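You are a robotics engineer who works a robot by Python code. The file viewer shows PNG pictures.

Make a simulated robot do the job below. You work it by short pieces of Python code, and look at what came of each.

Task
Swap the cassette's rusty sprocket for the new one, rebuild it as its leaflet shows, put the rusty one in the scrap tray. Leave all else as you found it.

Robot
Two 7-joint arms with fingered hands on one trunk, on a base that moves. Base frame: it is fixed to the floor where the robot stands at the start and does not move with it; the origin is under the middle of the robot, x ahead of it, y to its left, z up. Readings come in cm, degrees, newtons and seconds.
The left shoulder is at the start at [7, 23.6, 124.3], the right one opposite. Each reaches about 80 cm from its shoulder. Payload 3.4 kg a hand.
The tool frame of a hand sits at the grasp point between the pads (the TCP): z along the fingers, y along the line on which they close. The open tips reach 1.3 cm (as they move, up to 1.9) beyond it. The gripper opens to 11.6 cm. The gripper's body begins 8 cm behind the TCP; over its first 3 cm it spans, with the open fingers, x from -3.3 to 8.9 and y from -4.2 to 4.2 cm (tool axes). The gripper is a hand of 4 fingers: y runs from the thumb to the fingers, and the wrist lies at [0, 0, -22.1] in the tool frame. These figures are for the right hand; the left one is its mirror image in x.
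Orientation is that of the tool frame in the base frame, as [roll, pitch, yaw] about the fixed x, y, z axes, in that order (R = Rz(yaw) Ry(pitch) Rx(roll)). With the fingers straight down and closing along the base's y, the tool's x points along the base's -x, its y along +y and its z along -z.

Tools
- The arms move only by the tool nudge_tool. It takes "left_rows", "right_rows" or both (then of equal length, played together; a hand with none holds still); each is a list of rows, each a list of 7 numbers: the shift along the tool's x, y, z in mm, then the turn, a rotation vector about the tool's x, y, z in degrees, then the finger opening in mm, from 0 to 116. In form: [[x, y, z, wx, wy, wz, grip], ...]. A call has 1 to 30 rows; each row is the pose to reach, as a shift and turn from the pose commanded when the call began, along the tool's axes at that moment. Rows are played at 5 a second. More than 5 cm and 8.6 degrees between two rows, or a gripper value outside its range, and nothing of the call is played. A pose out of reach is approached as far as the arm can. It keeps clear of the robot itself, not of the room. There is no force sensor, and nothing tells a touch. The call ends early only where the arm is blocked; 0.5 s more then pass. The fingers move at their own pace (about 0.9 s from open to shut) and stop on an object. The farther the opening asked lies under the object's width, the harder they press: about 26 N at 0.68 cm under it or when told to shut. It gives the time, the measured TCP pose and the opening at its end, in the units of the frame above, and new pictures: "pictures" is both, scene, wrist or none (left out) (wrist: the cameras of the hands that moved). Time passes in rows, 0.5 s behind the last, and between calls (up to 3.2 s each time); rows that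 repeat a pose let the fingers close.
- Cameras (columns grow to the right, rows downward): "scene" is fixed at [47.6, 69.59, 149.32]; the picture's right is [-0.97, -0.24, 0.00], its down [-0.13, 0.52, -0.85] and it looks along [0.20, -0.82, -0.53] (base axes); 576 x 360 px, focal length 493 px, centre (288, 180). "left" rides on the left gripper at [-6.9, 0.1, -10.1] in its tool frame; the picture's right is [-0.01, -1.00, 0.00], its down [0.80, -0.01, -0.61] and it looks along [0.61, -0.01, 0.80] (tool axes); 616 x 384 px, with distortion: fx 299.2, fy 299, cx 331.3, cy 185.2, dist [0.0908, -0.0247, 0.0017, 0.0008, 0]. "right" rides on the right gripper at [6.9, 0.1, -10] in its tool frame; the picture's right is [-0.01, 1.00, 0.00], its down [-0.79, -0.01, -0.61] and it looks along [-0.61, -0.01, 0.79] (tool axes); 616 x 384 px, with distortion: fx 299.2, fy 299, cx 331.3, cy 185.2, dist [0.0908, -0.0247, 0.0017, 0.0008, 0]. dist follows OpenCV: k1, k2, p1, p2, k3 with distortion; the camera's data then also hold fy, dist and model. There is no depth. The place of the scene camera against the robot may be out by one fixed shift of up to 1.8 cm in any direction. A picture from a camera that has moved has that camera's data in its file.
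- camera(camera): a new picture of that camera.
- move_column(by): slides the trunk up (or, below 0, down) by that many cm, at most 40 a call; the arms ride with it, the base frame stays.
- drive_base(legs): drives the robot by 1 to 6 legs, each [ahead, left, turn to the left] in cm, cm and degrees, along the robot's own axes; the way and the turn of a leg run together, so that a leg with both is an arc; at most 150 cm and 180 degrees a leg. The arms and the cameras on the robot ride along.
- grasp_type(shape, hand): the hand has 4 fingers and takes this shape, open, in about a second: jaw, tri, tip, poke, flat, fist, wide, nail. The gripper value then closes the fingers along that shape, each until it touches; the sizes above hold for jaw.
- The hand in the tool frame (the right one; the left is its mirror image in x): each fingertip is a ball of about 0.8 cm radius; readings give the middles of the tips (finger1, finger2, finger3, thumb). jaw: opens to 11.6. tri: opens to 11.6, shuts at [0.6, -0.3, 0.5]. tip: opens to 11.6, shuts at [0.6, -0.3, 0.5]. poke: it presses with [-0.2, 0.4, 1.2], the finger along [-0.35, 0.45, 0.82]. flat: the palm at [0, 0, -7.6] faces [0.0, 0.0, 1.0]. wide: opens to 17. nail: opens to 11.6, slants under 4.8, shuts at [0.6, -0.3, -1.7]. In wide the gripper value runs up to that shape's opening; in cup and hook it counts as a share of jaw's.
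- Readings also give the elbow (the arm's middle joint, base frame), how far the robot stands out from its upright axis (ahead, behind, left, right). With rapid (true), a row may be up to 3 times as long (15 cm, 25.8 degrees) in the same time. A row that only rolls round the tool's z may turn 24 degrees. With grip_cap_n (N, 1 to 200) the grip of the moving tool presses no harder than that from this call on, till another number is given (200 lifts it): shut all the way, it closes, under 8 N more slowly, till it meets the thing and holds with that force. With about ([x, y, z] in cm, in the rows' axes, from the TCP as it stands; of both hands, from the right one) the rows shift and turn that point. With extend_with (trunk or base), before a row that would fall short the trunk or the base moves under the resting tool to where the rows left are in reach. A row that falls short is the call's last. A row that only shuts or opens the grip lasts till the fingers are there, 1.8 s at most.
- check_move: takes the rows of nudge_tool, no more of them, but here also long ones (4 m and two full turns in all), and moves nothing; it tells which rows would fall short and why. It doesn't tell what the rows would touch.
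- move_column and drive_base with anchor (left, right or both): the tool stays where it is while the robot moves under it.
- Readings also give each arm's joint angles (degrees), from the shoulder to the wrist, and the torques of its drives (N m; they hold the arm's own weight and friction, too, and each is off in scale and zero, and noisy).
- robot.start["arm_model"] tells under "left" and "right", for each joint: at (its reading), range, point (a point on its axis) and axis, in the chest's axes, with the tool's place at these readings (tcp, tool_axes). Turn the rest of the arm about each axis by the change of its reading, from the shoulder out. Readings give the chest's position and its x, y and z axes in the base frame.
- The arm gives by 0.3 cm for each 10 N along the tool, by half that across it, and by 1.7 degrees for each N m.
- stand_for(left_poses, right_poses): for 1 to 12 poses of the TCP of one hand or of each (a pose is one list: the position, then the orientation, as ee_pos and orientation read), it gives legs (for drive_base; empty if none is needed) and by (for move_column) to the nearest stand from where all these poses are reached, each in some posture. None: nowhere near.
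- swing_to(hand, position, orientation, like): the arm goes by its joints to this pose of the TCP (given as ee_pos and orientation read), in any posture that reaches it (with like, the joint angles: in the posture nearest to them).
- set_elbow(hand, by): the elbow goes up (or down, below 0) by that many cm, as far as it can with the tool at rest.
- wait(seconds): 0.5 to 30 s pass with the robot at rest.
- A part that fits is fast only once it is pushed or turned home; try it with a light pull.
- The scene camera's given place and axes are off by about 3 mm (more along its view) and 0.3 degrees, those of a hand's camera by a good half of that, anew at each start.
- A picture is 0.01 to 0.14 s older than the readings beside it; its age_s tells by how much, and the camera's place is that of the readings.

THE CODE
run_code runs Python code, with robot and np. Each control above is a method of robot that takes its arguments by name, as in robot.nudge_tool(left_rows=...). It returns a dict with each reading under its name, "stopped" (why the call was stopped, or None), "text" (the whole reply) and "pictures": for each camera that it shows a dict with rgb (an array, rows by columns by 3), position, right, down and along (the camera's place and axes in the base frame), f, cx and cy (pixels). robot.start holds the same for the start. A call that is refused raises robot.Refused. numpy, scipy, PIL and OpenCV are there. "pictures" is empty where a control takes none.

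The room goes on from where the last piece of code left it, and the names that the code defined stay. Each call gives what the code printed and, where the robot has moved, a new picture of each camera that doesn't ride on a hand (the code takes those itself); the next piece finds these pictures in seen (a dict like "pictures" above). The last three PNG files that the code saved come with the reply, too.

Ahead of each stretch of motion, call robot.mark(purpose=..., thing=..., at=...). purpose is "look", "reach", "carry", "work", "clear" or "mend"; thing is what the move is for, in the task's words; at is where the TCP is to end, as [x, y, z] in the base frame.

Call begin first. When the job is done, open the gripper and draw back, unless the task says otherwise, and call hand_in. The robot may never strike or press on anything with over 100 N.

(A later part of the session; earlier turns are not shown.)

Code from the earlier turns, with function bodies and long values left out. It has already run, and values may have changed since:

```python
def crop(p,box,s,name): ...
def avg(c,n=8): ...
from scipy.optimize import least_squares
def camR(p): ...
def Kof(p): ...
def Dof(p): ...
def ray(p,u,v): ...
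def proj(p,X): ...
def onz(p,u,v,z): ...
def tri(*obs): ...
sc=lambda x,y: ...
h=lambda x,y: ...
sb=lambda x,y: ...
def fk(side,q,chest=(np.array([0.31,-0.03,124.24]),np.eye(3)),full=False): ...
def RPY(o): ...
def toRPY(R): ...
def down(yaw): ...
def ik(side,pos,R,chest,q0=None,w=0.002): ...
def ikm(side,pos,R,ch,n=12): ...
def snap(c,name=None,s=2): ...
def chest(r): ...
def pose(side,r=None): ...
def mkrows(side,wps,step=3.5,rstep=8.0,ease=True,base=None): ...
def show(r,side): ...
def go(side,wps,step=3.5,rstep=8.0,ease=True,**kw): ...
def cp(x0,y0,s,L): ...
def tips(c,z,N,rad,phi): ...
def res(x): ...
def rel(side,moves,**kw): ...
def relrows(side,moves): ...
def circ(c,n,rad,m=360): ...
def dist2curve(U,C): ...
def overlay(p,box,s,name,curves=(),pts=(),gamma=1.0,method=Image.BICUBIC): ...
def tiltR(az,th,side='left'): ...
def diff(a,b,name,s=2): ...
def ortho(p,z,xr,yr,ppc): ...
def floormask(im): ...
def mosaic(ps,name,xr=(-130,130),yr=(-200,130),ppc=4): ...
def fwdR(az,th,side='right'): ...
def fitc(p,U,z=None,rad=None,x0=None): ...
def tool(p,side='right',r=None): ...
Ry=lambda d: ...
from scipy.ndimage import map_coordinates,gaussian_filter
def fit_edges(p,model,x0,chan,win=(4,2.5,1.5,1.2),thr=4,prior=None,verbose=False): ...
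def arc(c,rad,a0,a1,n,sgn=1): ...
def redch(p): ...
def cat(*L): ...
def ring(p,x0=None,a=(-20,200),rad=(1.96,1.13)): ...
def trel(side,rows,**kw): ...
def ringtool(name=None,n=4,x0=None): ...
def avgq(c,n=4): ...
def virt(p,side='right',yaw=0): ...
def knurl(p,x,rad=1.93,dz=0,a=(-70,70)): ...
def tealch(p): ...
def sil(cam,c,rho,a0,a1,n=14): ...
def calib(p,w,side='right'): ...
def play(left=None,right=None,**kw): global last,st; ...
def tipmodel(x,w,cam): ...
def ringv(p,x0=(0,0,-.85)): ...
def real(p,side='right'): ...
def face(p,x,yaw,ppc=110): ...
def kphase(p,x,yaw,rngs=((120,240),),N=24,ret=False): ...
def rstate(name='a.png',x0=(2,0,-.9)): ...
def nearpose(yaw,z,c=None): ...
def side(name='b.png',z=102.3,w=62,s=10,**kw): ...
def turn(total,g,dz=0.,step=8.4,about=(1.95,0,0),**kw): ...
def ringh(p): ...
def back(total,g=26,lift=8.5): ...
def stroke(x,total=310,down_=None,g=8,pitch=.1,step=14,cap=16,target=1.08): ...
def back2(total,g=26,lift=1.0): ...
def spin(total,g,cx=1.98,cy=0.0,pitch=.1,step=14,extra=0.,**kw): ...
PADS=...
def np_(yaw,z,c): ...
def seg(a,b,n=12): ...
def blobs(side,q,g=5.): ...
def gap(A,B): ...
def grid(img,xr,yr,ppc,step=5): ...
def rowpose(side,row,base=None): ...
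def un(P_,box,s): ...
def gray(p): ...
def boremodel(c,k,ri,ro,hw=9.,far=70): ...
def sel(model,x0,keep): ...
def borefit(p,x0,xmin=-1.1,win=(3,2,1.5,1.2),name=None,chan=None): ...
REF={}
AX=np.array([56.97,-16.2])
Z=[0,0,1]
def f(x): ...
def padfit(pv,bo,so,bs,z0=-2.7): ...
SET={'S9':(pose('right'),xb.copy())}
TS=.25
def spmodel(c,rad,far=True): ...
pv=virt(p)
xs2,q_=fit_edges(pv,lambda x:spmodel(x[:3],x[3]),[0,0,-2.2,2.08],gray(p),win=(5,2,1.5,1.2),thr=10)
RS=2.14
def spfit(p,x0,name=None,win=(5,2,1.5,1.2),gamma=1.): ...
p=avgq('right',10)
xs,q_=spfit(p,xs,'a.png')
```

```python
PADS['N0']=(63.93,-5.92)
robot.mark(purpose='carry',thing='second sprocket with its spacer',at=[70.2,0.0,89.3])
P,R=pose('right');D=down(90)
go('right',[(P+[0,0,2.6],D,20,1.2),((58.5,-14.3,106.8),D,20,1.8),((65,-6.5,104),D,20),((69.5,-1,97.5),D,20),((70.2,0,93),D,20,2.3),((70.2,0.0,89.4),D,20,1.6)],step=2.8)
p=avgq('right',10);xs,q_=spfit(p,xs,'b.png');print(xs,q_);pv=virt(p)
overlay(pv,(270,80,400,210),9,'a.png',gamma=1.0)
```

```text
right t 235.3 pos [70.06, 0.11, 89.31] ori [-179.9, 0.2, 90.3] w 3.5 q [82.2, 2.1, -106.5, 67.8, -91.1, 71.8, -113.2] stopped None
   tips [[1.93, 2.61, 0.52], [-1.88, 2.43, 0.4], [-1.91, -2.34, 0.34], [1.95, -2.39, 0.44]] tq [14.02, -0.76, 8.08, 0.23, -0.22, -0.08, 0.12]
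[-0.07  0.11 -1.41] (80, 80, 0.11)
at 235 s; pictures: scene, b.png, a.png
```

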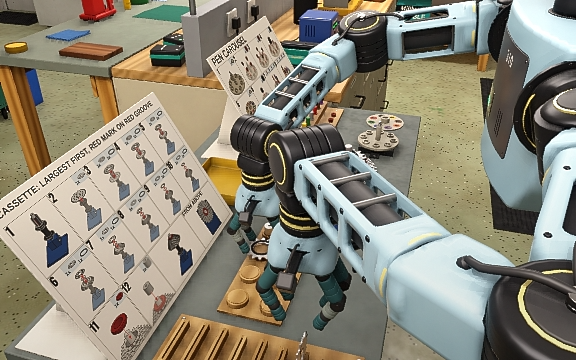

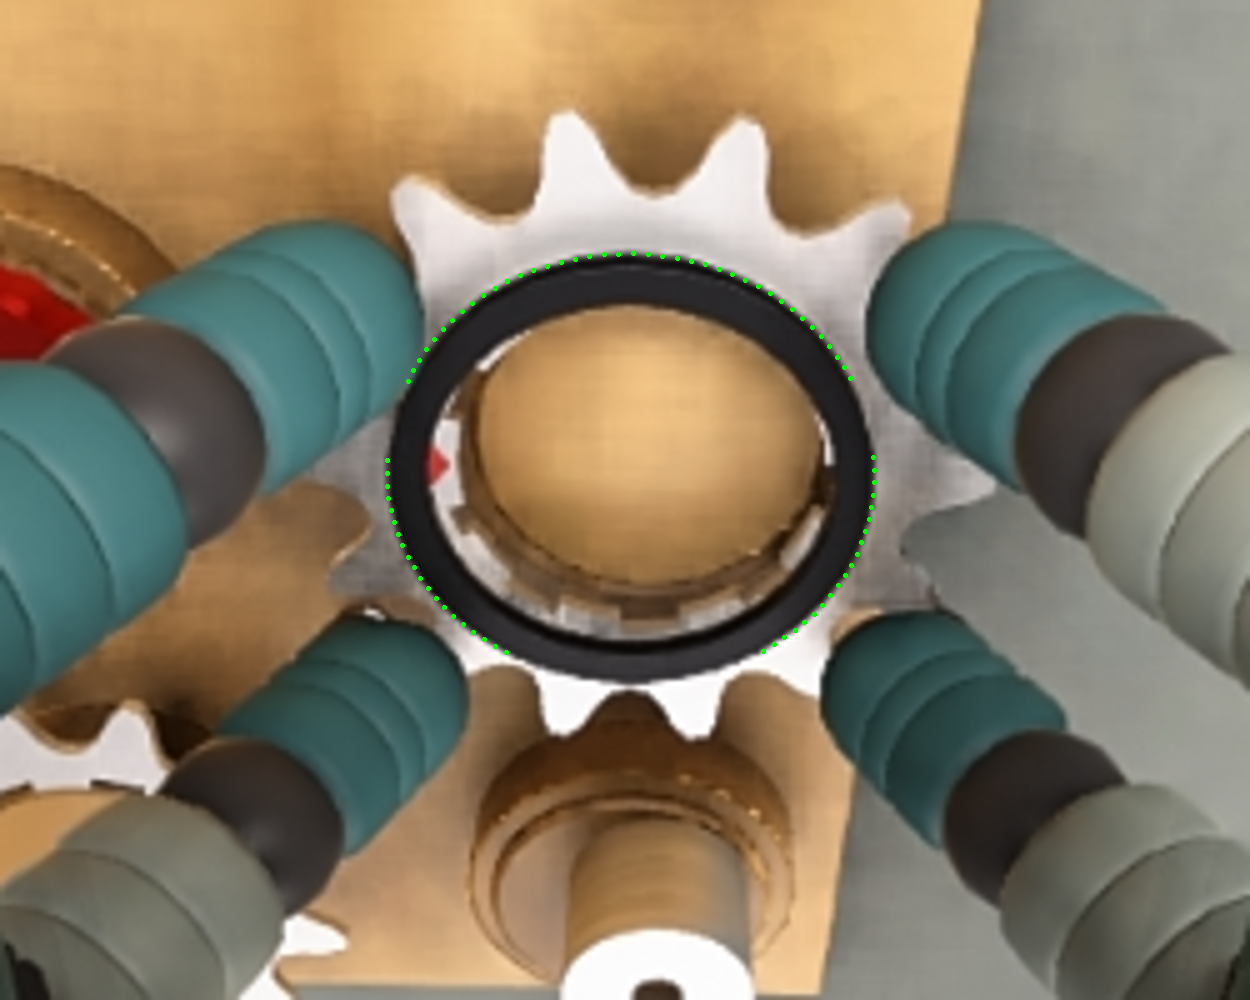

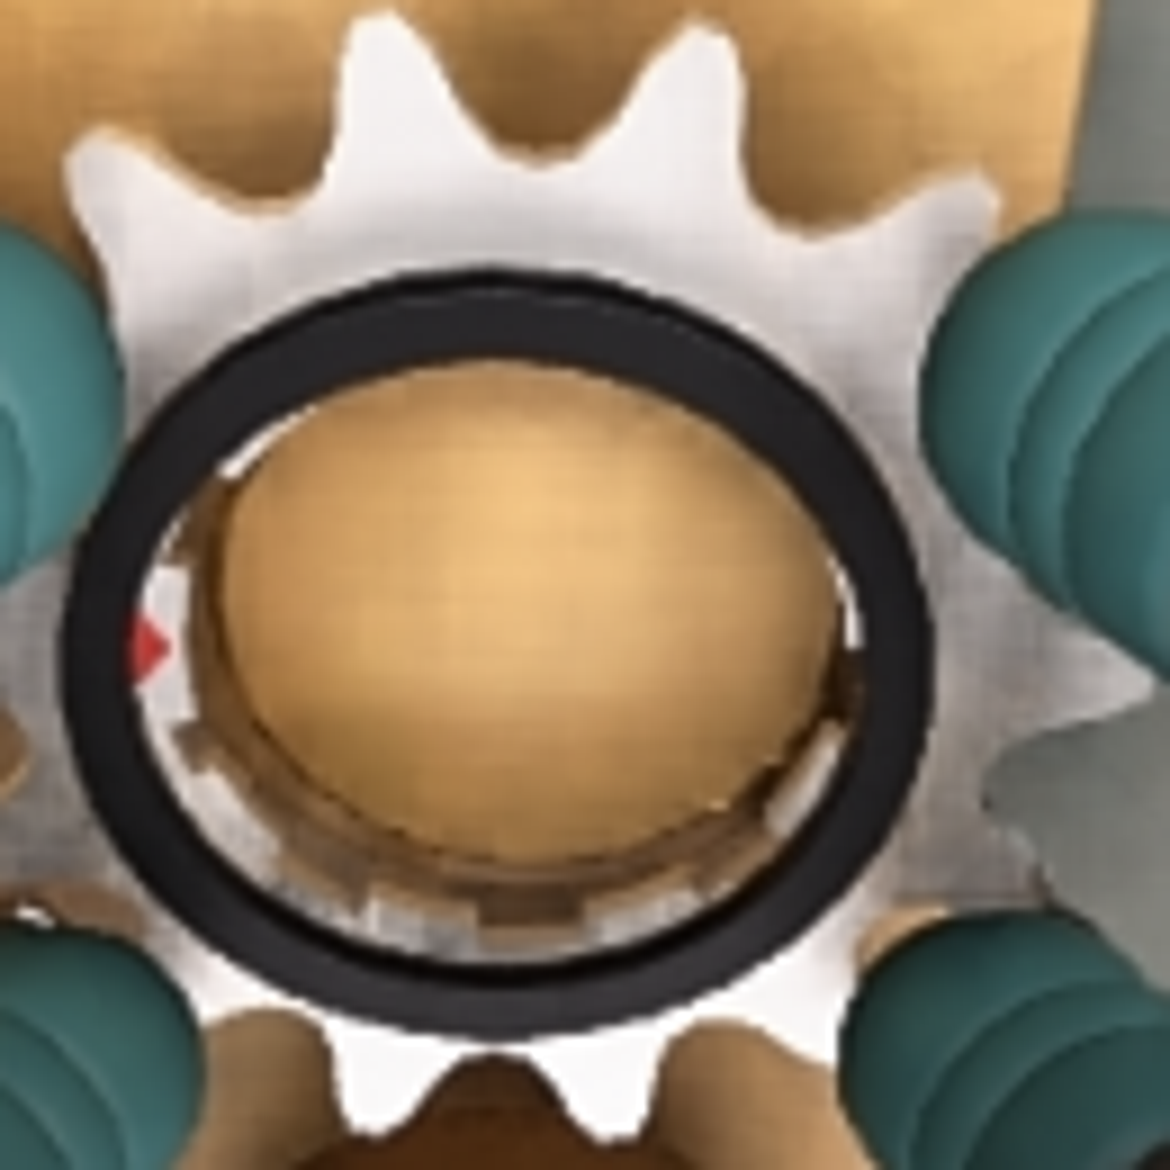

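```python
pS8=p
ppc=130;img=ortho(pv,-1.42,(-4,4),(-4,4),ppc);im=grid(img,(-4,4),(-4,4),ppc,1);im.save('a.png')
img=ortho(virt(REF['S8_up'][0]),-1.42,(-4,4),(-4,4),ppc);im=grid(img,(-4,4),(-4,4),ppc,1);im.save('b.png')
```

```text
at 235 s; pictures: a.png, b.png
```

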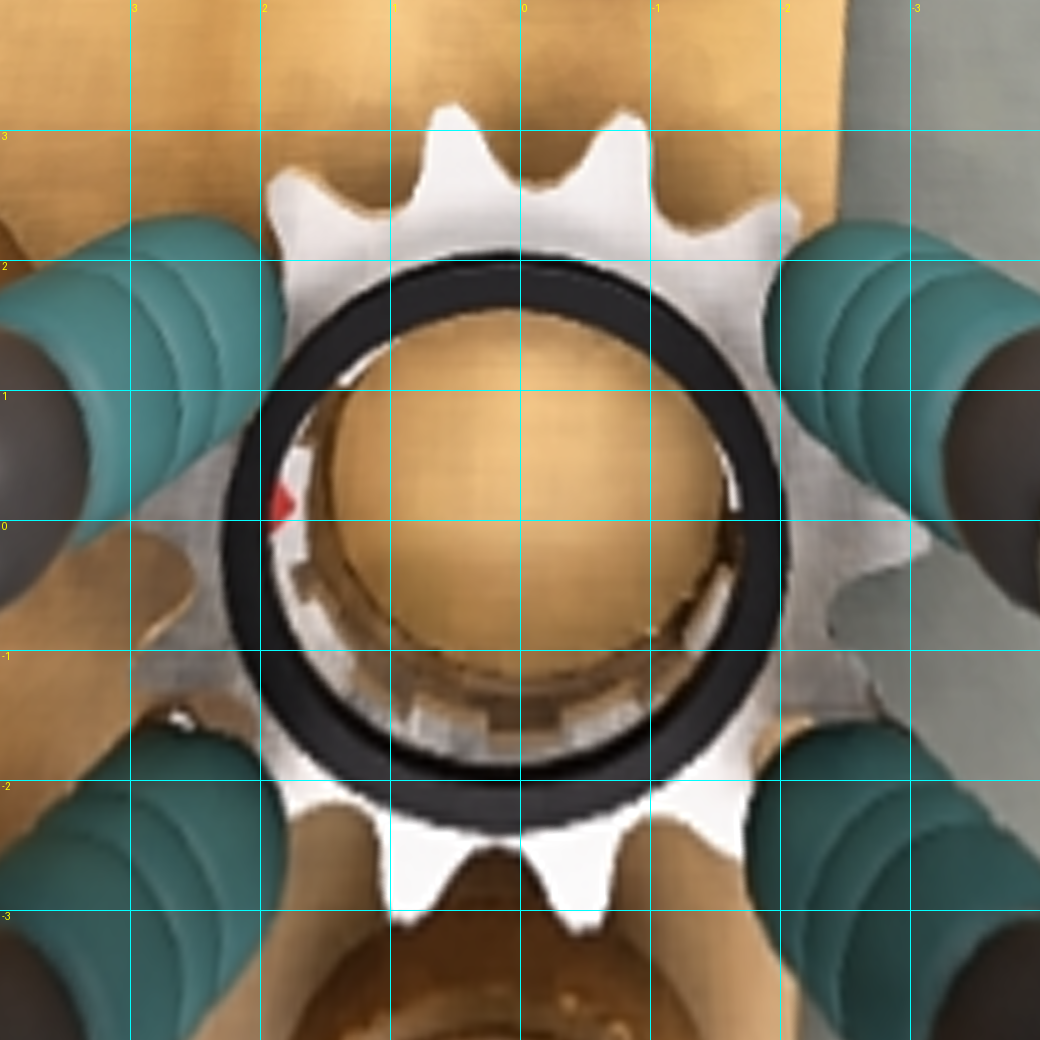

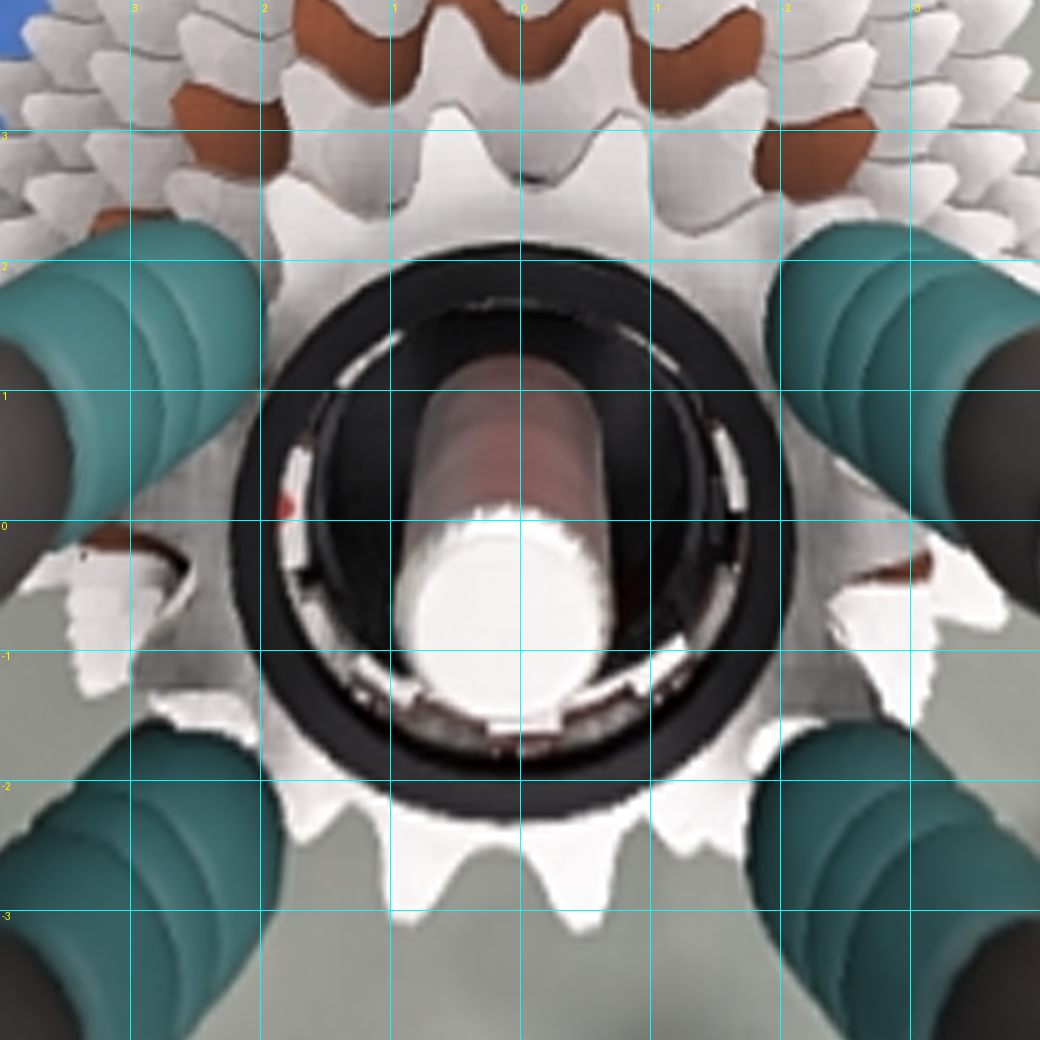

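```python
RB=1.58
def toothmodel(c,N,phi,rt,h=.60,tilt=(0,0),th=.17):
    """outline of a sprocket whose top is at c[2]; phi = direction of a gap; normals point outward; near walls drop by th"""
    u=np.array([0,.1,.2,.27,.33,.39,.5,.61,.67,.73,.8,.9]);U=(np.arange(N)[:,None]+u).ravel()
    def r(U):
        w=np.abs((U+.5)%1-.5);return rt-h*(1-np.interp(w,TW,TF))
    def pt(U): a=np.radians(phi+U*360/N);return np.c_[r(U)*np.cos(a),r(U)*np.sin(a),0*U]
    P_=pt(U);T=pt(U+.02)-pt(U-.02);Nn=np.c_[T[:,1],-T[:,0],0*U];Nn/=np.linalg.norm(Nn,axis=1)[:,None]
    P_[:,2]+=P_[:,0]*tilt[0]+P_[:,1]*tilt[1]
    return P_+c,Nn
# measure the tooth profile on the far and near teeth of this picture
def blue(p): a=p['rgb'].astype(float);return a[...,2]
I=gaussian_filter(blue(p),.4);c=np.array([.02,.03,-1.42]);out=[]
for a in np.arange(-30,26,1.):
    rs=np.arange(2.3,3.5,.01);U=proj(pv,c+np.outer(rs,[np.cos(np.radians(a)),np.sin(np.radians(a)),0]))
    v=map_coordinates(I,[U[:,1],U[:,0]],order=3);out.append((a,rs[np.argmin(np.gradient(v))]))
print([(int(a),round(r_,2)) for a,r_ in out])
bo=un([(222,560),(228,640),(270,730),(350,805),(450,850),(540,860),(640,845),(730,795),(800,715),(835,620)],(270,80),9)
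print(fitc(pv,bo,rad=RB,x0=[0,0,-2]) if False else least_squares(lambda x:dist2curve(bo,proj(pv,circ(x,Z,RB))),[0,0,-2]).x,[fitc(pv,bo,z=z) for z in(-1.9,-2.0)])
```

```text
[(-30, np.float64(2.54)), (-29, np.float64(2.53)), (-28, np.float64(2.54)), (-27, np.float64(2.57)), (-26, np.float64(2.58)), (-25, np.float64(2.59)), (-24, np.float64(2.63)), (-23, np.float64(2.68)), (-22, np.float64(2.74)), (-21, np.float64(2.92)), (-20, np.float64(3.05)), (-19, np.float64(3.1)), (-18, np.float64(3.19)), (-17, np.float64(3.21)), (-16, np.float64(3.21)), (-15, np.float64(3.22)), (-14, np.float64(3.16)), (-13, np.float64(3.08)), (-12, np.float64(3.03)), (-11, np.float64(2.82)), (-10, np.float64(2.73)), (-9, np.float64(2.69)), (-8, np.float64(2.65)), (-7, np.float64(2.55)), (-6, np.float64(2.55)), (-5, np.float64(2.54)), (-4, np.float64(2.51)), (-3, np.float64(2.5)), (-2, np.float64(2.53)), (-1, np.float64(2.54)), (0, np.float64(2.6)), (1, np.float64(2.61)), (2, np.float64(2.67)), (3, np.float64(2.74)), (4, np.float64(2.82)), (5, np.float64(2.9)), (6, np.float64(3.07)), (7, np.float64(3.14)), (8, np.float64(3.19)), (9, np.float64(3.21)), (10, np.float64(3.21)), (11, np.float64(3.21)), (12, np.float64(3.16)), (13, np.float64(3.07)), (14, np.float64(2.94)), (15, np.float64(2.76)), (16, np.float64(2.7)), (17, np.float64(2.66)), (18, np.float64(2.59)), (19, np.float64(2.56)), (20, np.float64(2.54)), (21, np.float64(2.54)), (22, np.float64(2.57)), (23, np.float64(2.58)), (24, np.float64(2.6)), (25, np.float64(2.62))]
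[-0.03 -0.04 -2.02] [(array([ 0.04, -0.04,  1.56]), 0.18), (array([-0.02, -0.04,  1.58]), 0.18)]
at 235 s; pictures: none, as the robot has not moved
```

```python
TW=[0,.1,.2,.27,.33,.39,.44,.5];TF=[0,.06,.22,.41,.68,.88,.97,1]
RT={12:2.73,14:3.14,16:3.55,18:3.96,20:4.37}
def tm(x,N,rt=None,tilt=(0,0)):
    P_,Nn=toothmodel(np.array(x[:3]),N,x[3],rt or RT[N],.66,tilt)
    cam=np.array([6.99,-.22,10.11]);facing=((cam-P_)[:,:2]*Nn[:,:2]).sum(1)>0
    return P_,Nn,facing
def toothfit(p,x0,N,chan,name=None,ang=((-35,35),(150,210)),win=(3,2,1.5,1.2),thr=8,rt=None,wall=0.):
    pv=virt(p);P0_,N0_,F_=tm(x0,N,rt);a=np.degrees(np.arctan2(P0_[:,1]-x0[1],P0_[:,0]-x0[0]))
    m=np.zeros(len(a),bool)
    for a0,a1 in ang:m|=((a-a0)%360)<(a1-a0)
    def mod(x):
        P_,Nn,_=tm(x,N,rt);P_[F_,2]-=wall;return P_[m],Nn[m]
    x,q_=fit_edges(pv,mod,x0,chan,win=win,thr=thr)
    if name:
        u,v=proj(pv,x[:3])[0].astype(int);overlay(pv,(u-125,v-105,u+125,v+95),5,name,pts=[mod(x)[0]])
    return x,q_
xt,q_=toothfit(p,[.02,.03,-1.42,-3],14,blue(p),'b.png',ang=((-45,42),(160,200),(-105,-92)));print(xt,q_)
xp=np.array([-.03,-.04,-2.02])
dx,dy=(xp[0]-.02)*10,-(xp[1]-xt[1])*10;print(dx,dy)
robot.mark(purpose='carry',thing='second sprocket with its spacer',at=[70.2,0.0,88.75])
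trel('right',[[dx,dy,2.5,0,0,0,20],[dx,dy,5,0,0,0,20],[dx,dy,7.3,0,0,0,20]])
p=avgq('right',10);xs,q_=spfit(p,xs);print(xs,q_);pv=virt(p)
overlay(pv,(270,80,400,210),9,'a.png',gamma=1.0)
```

```text
[ 0.11  0.02 -1.27 -3.23] (63, 65, 0.22)
-0.5 0.6471352555821991
right t 236.4 pos [70.33, -0.02, 88.98] ori [-180.0, 0.3, 90.2] w 3.53 q [81.7, 1.8, -106.7, 67.1, -91.4, 71.2, -113.5] stopped None
   tips [[1.87, 2.53, 0.42], [-1.88, 2.43, 0.4], [-1.91, -2.34, 0.34], [1.95, -2.39, 0.44]] tq [11.63, -0.42, 5.71, 0.03, -0.18, 0.12, 0.12]
[-0.08  0.11 -1.41] (80, 80, 0.1)
at 236 s; pictures: scene, b.png, a.png
```

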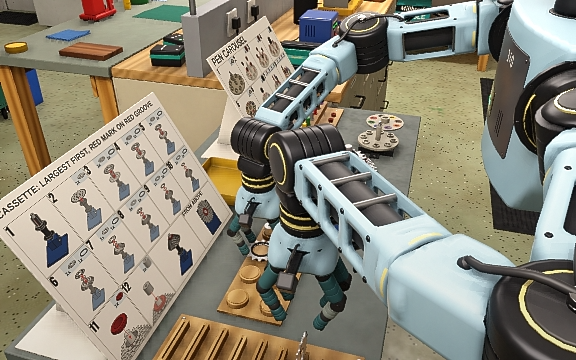

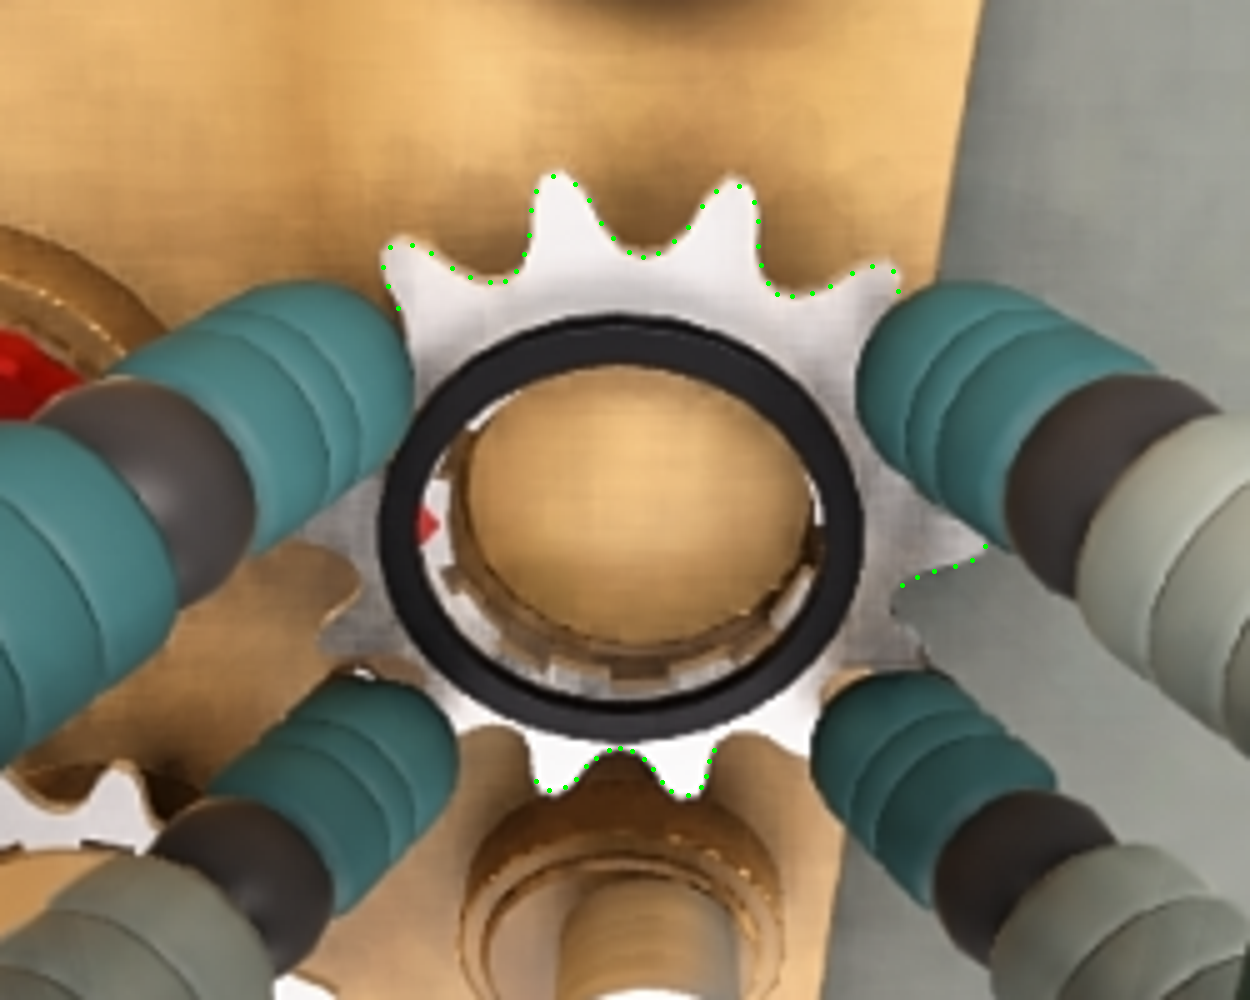

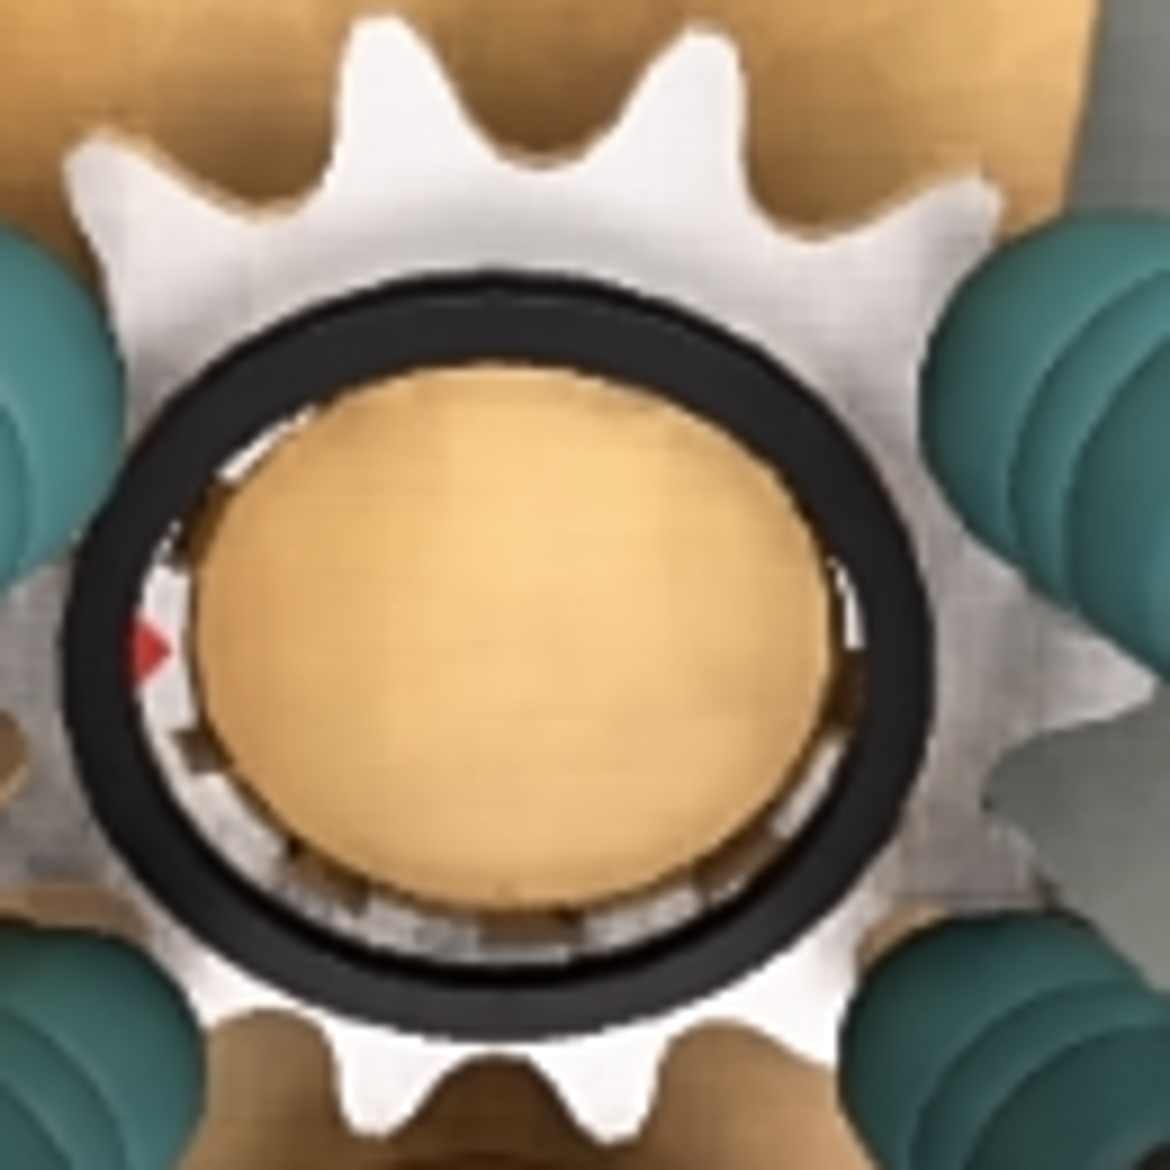

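```python
SET['S8']=(pose('right'),xs.copy())
robot.mark(purpose='clear',thing='second sprocket',at=[70.2,0,90])
trel('right',[[0,0,-2,0,0,0,20],[0,0,-2,0,0,0,43],[0,0,-12,0,0,0,45]])
p=avgq('right',8);xs,q_=spfit(p,[-.08,.1,-2.3],'c.png');print(xs,q_,toothfit(p,[.1,.02,-2.2,-3.2],14,blue(p),ang=((-60,60),(140,220)),win=(5,3,2,1.2)))
robot.mark(purpose='reach',thing='third sprocket',at=[*AX,102.8])
D=down(90);AX=np.array([56.97,-16.3])
go('right',[((69.5,-1,96),D,48),((64,-7.5,103.5),D,53),((58,-14.8,105.8),D,53),((*AX,105.0),D,53,2),((*AX,102.75),D,53,1.5)],step=3.5)
p=avgq('right',10);xs,q_=spfit(p,[0,0,-2.2],'a.png');print(xs,q_)
```

```text
right t 238.2 pos [70.17, 0.04, 89.91] ori [-179.9, 0.3, 90.2] w 4.48 q [82.7, 2.4, -106.2, 68.4, -90.9, 72.1, -113.0] stopped None
   tips [[1.92, 3.18, 0.45], [-1.91, 3.06, 0.39], [-1.91, -3.02, 0.46], [1.86, -3.11, 0.44]] tq [14.97, -1.28, 8.55, -0.1, -0.1, 0.05, 0.01]
[ 0.08  0.07 -2.3 ] (80, 80, 0.28) (array([ 0.35, -0.01, -1.9 , -3.94]), (83, 94, 0.29))
right t 241.1 pos [56.98, -16.42, 102.65] ori [-179.8, -0.3, 89.8] w 5.22 q [102.1, 48.1, -103.7, 129.9, -86.6, 81.1, -99.2] stopped None
   tips [[1.91, 3.46, 0.35], [-1.85, 3.47, 0.49], [-1.93, -3.42, 0.4], [1.77, -3.44, 0.43]] tq [9.97, -0.23, 8.14, -0.05, -0.2, -0.12, 0.06]
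[ 0.08  0.01 -2.06] (80, 80, 0.1)
at 241 s; pictures: scene, c.png, a.png
```

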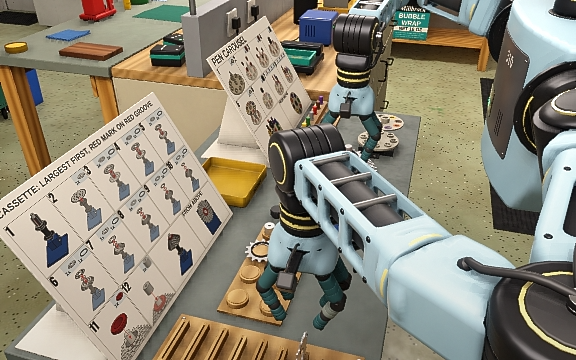

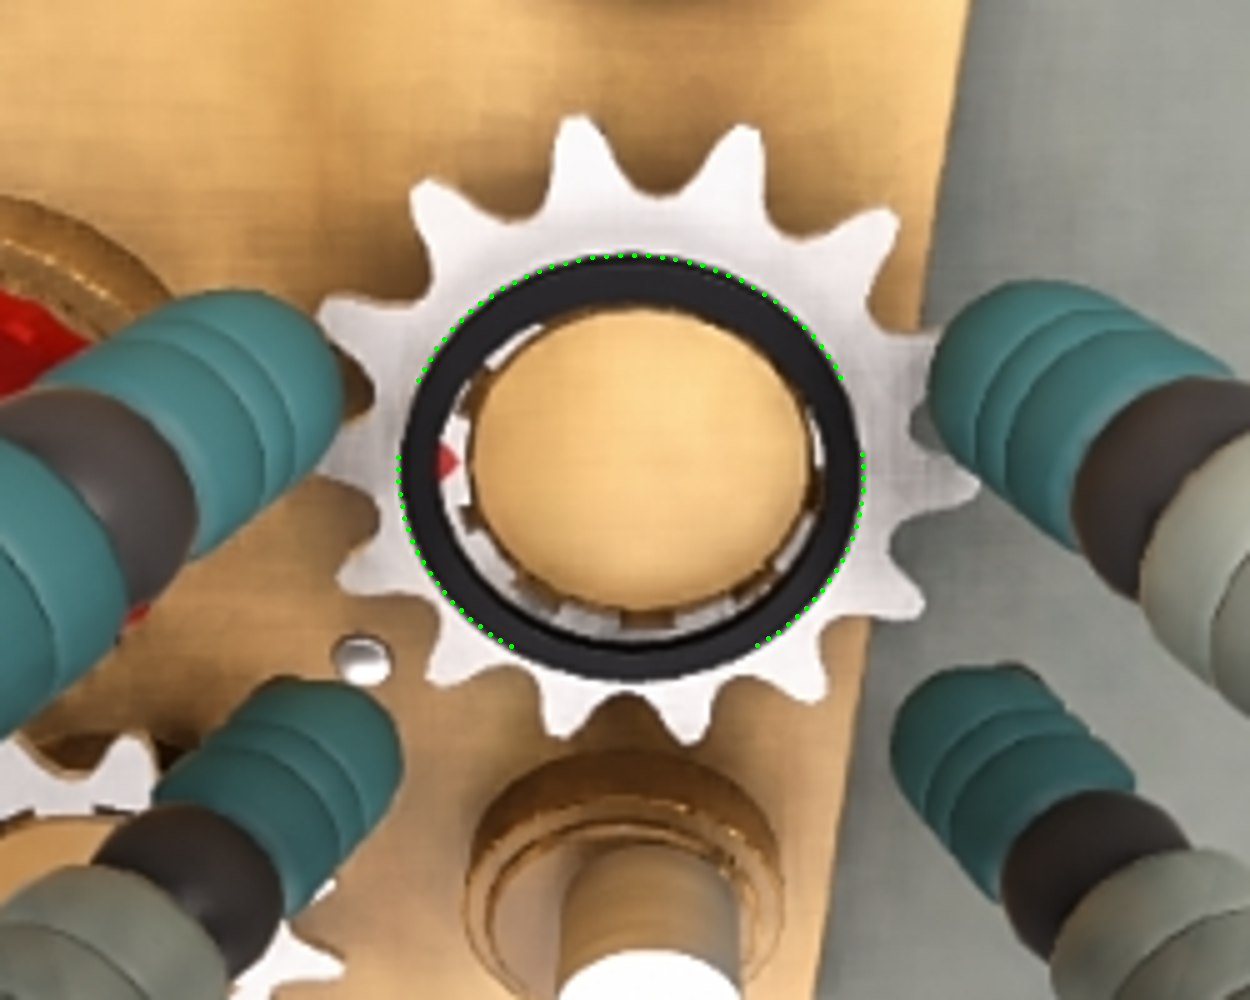

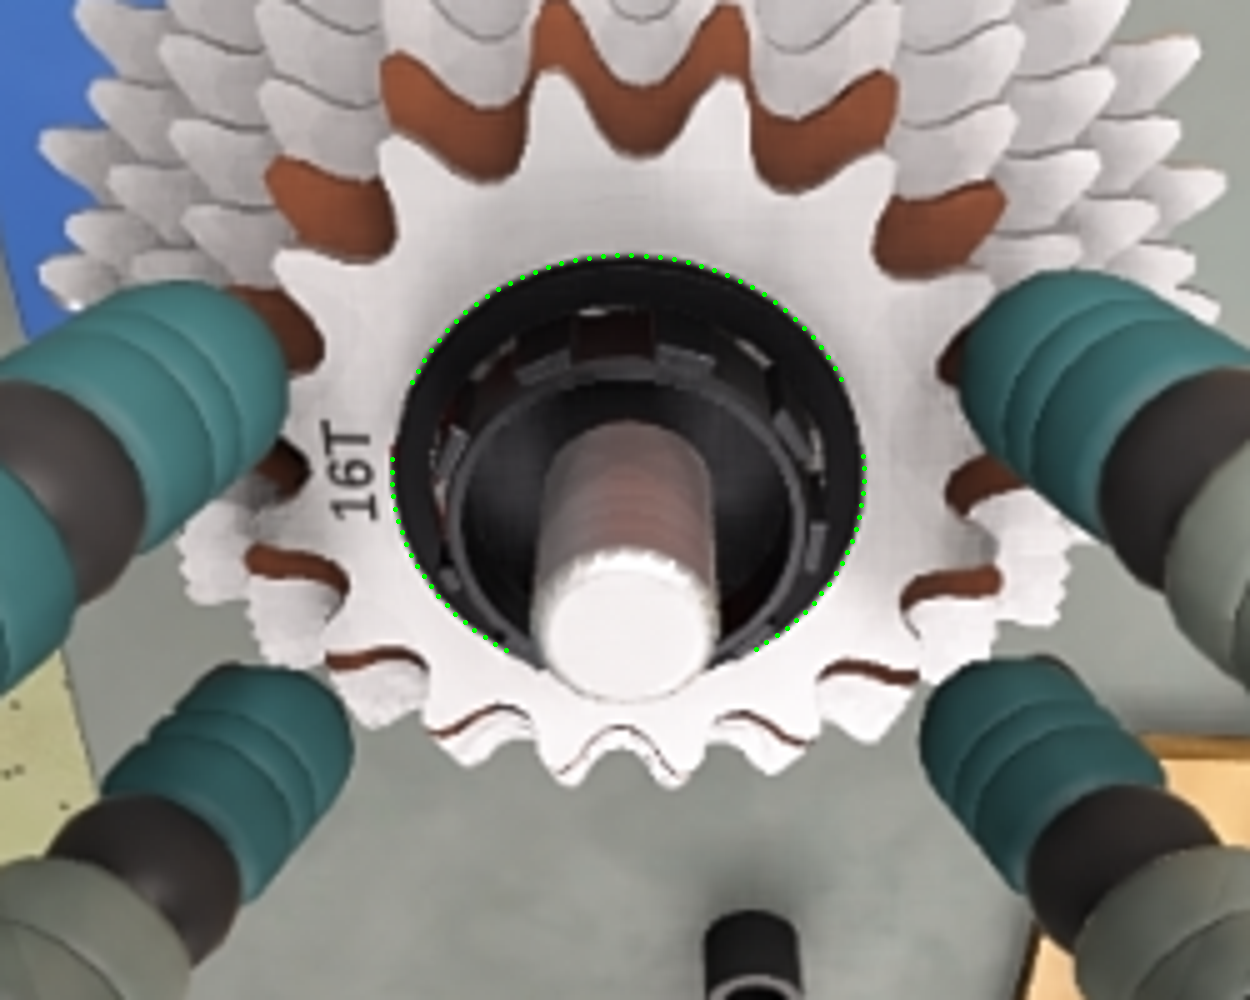

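```python
robot.mark(purpose='reach',thing='third sprocket',at=[56.97,-16.3,101.9])
trel('right',[[0.1,-.1,5,0,0,0,53],[0.1,-.1,8.4,0,0,0,53],[0.1,-.1,8.4,0,0,0,29],[0.1,-.1,8.4,0,0,0,29]],grip_cap_n=14)
def spmodel(c,rad,far=True):
    L=[arc(c,rad,-62,62,40,-1)]
    if far:L+=[arc([c[0],c[1],c[2]+TS],rad,80,FAR,20,-1),arc([c[0],c[1],c[2]+TS],rad,-FAR,-80,20,-1)]
    return cat(*L)
FAR=132
p=avgq('right',10);xs,q_=spfit(p,[0,0,-1.4],'a.png');print(xs,q_)
REF['S7_seat']=(p,pose('right'),xs)
```

```text
right t 242.8 pos [56.89, -16.37, 101.92] ori [-179.9, -0.3, 89.8] w 4.54 q [101.3, 48.0, -104.2, 129.7, -87.8, 80.5, -99.2] stopped None
   tips [[1.81, 2.99, 0.44], [-1.89, 2.8, 0.43], [-1.97, -2.81, 0.44], [1.95, -3.15, 0.4]] tq [9.16, -1.36, 6.35, -0.23, -0.21, -0.1, 0.06]
[ 0.12  0.01 -1.44] (80, 80, 0.09)
at 243 s; pictures: scene, a.png
```

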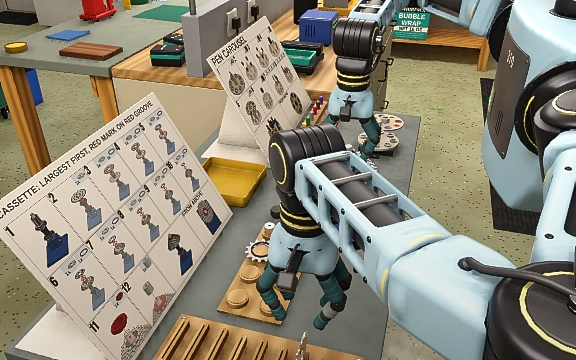

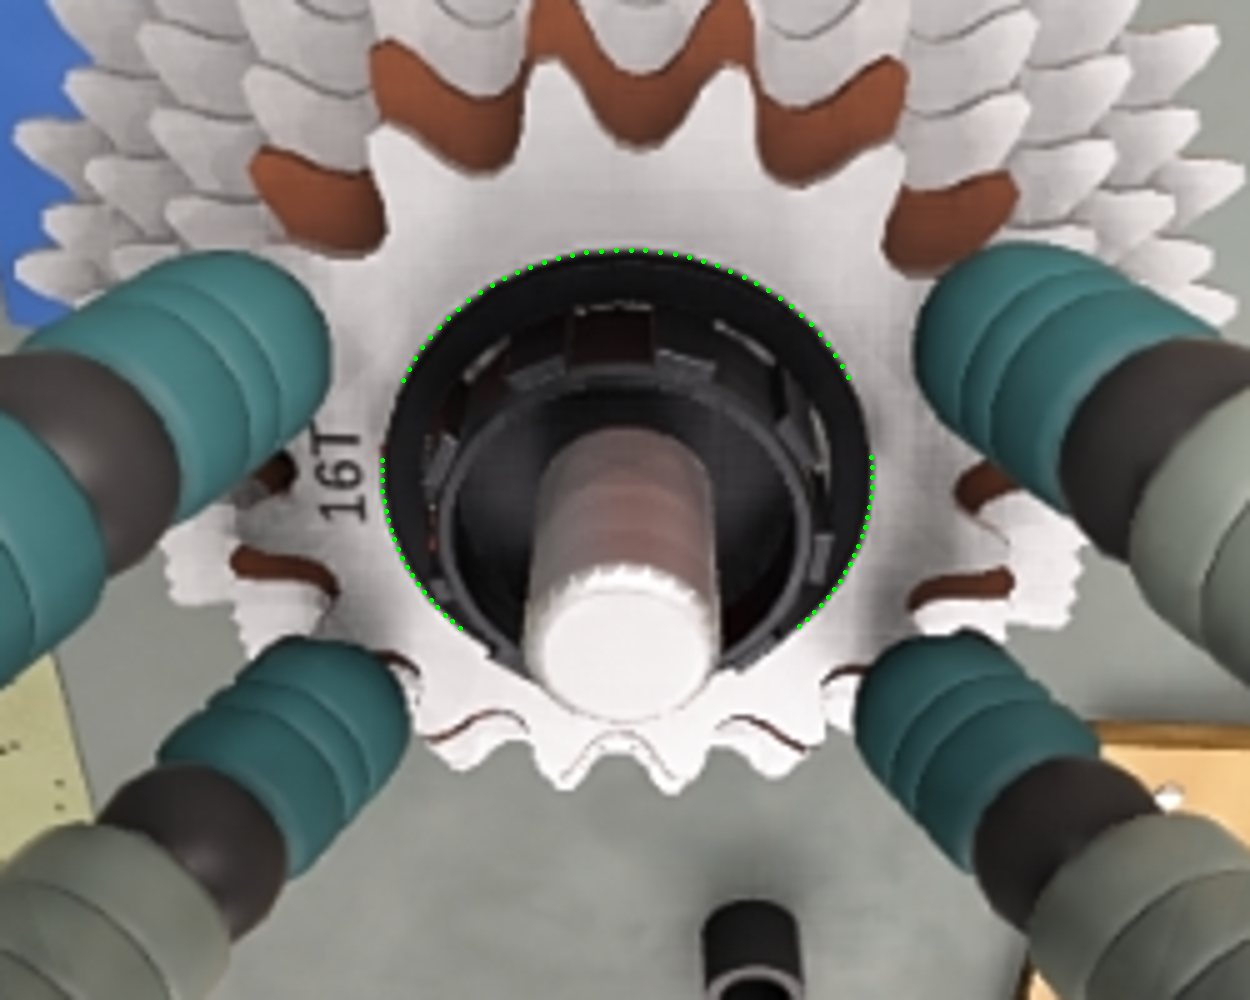

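```python
robot.mark(purpose='carry',thing='third sprocket with its spacer',at=[56.95,-16.3,103.3])
trel('right',[[0,0,-z_,0,0,0,29] for z_ in (2,5,8,11,13.8)])
FAR=145
p=avgq('right',10);xs,q_=spfit(p,xs,'a.png');print(xs,q_)
REF['S7_up']=(p,pose('right'),xs)
```

```text
right t 244.3 pos [56.96, -16.37, 103.28] ori [-179.9, -0.3, 89.8] w 4.43 q [102.4, 48.3, -102.9, 129.9, -85.8, 81.8, -99.4] stopped None
   tips [[1.81, 2.99, 0.44], [-1.89, 2.8, 0.43], [-1.97, -2.81, 0.44], [1.93, -2.98, 0.39]] tq [10.81, -0.71, 8.73, -0.32, -0.09, 0.03, 0.09]
[ 0.16  0.   -1.48] (80, 80, 0.1)
at 244 s; pictures: scene, a.png
```

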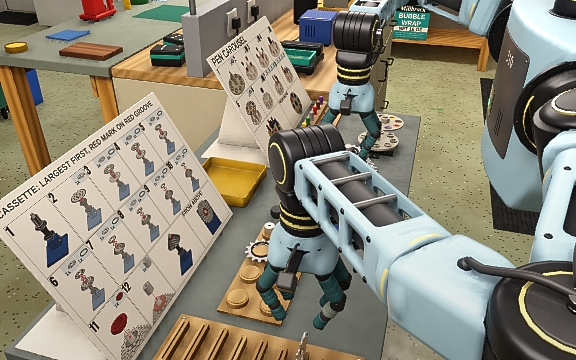

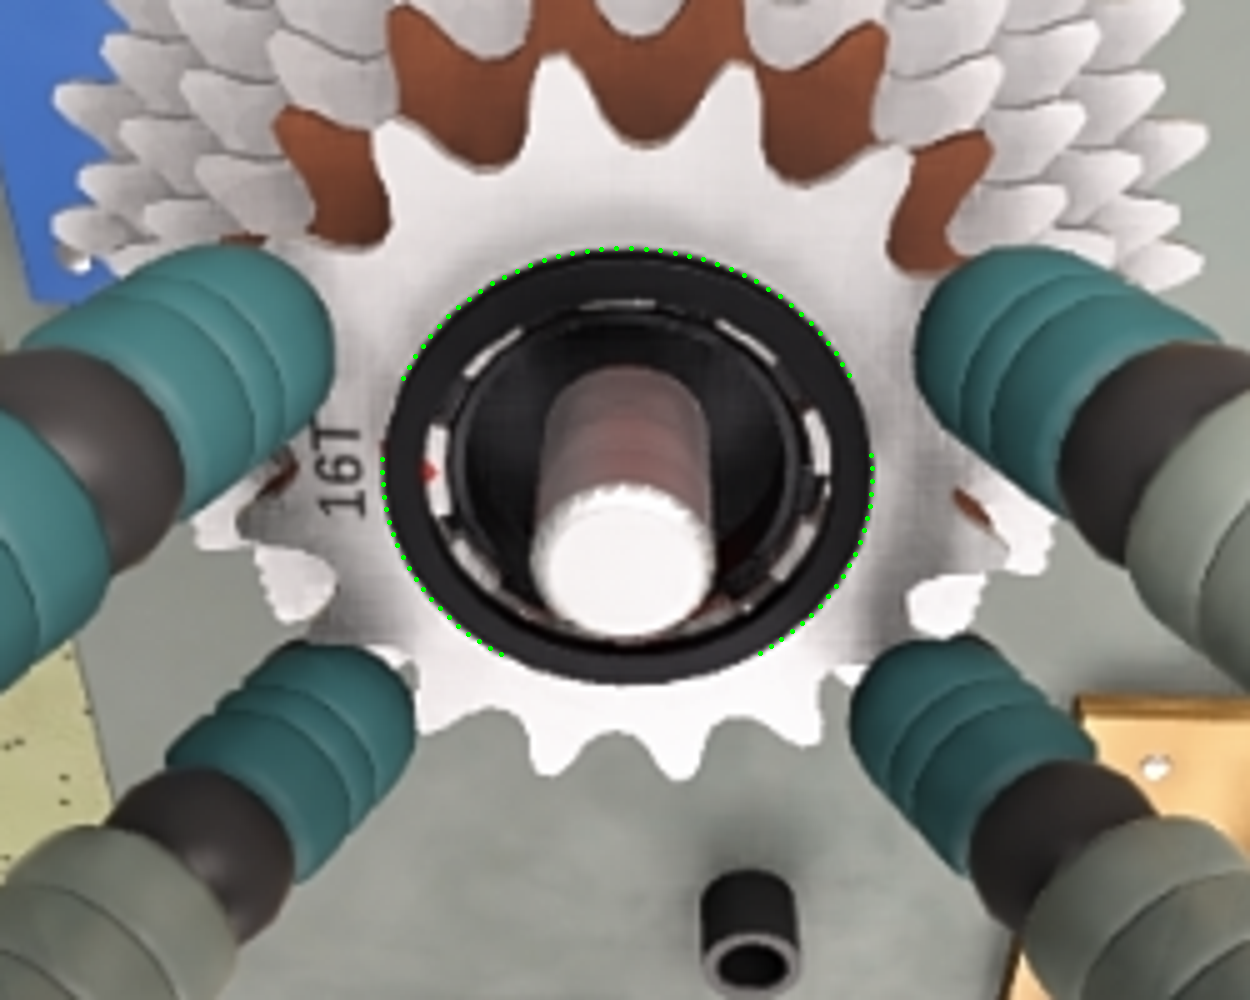

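```python
PADS['F1']=(70.22,0.0);PADS['N2']=(64.44,6.3)
robot.mark(purpose='carry',thing='third sprocket with its spacer',at=[64.44,6.15,89.4])
P,R=pose('right');D=down(90)
go('right',[(P+[0,0,2.6],D,29,1.2),((57.8,-14,106.8),D,29,1.8),((61,-4,104),D,29),((64,4.5,97.5),D,29),((64.44,6.15,93),D,29,2.2),((64.44,6.15,89.4),D,29,1.6)],step=2.6)
p=avgq('right',10);xs,q_=spfit(p,xs,'b.png');print(xs,q_);pv=virt(p)
xt,q_=toothfit(p,[.16,0,-1.4,-3],16,blue(p),ang=((-45,42),(160,200)));print(xt,q_)
overlay(pv,(270,80,400,210),9,'a.png',gamma=1.0)
```

```text
right t 248.3 pos [64.46, 6.04, 89.17] ori [-179.8, 0.3, 90.4] w 4.4 q [83.0, -6.4, -108.5, 70.6, -90.9, 71.3, -102.0] stopped None
   tips [[1.81, 2.99, 0.44], [-1.89, 2.8, 0.43], [-1.91, -2.63, 0.45], [1.96, -2.96, 0.37]] tq [13.07, -0.61, 8.4, 0.17, -0.24, -0.1, 0.1]
[ 0.08  0.08 -1.5 ] (80, 80, 0.1)
[ 0.24 -0.   -1.39 -3.61] (68, 68, 0.18)
at 248 s; pictures: scene, b.png, a.png
```

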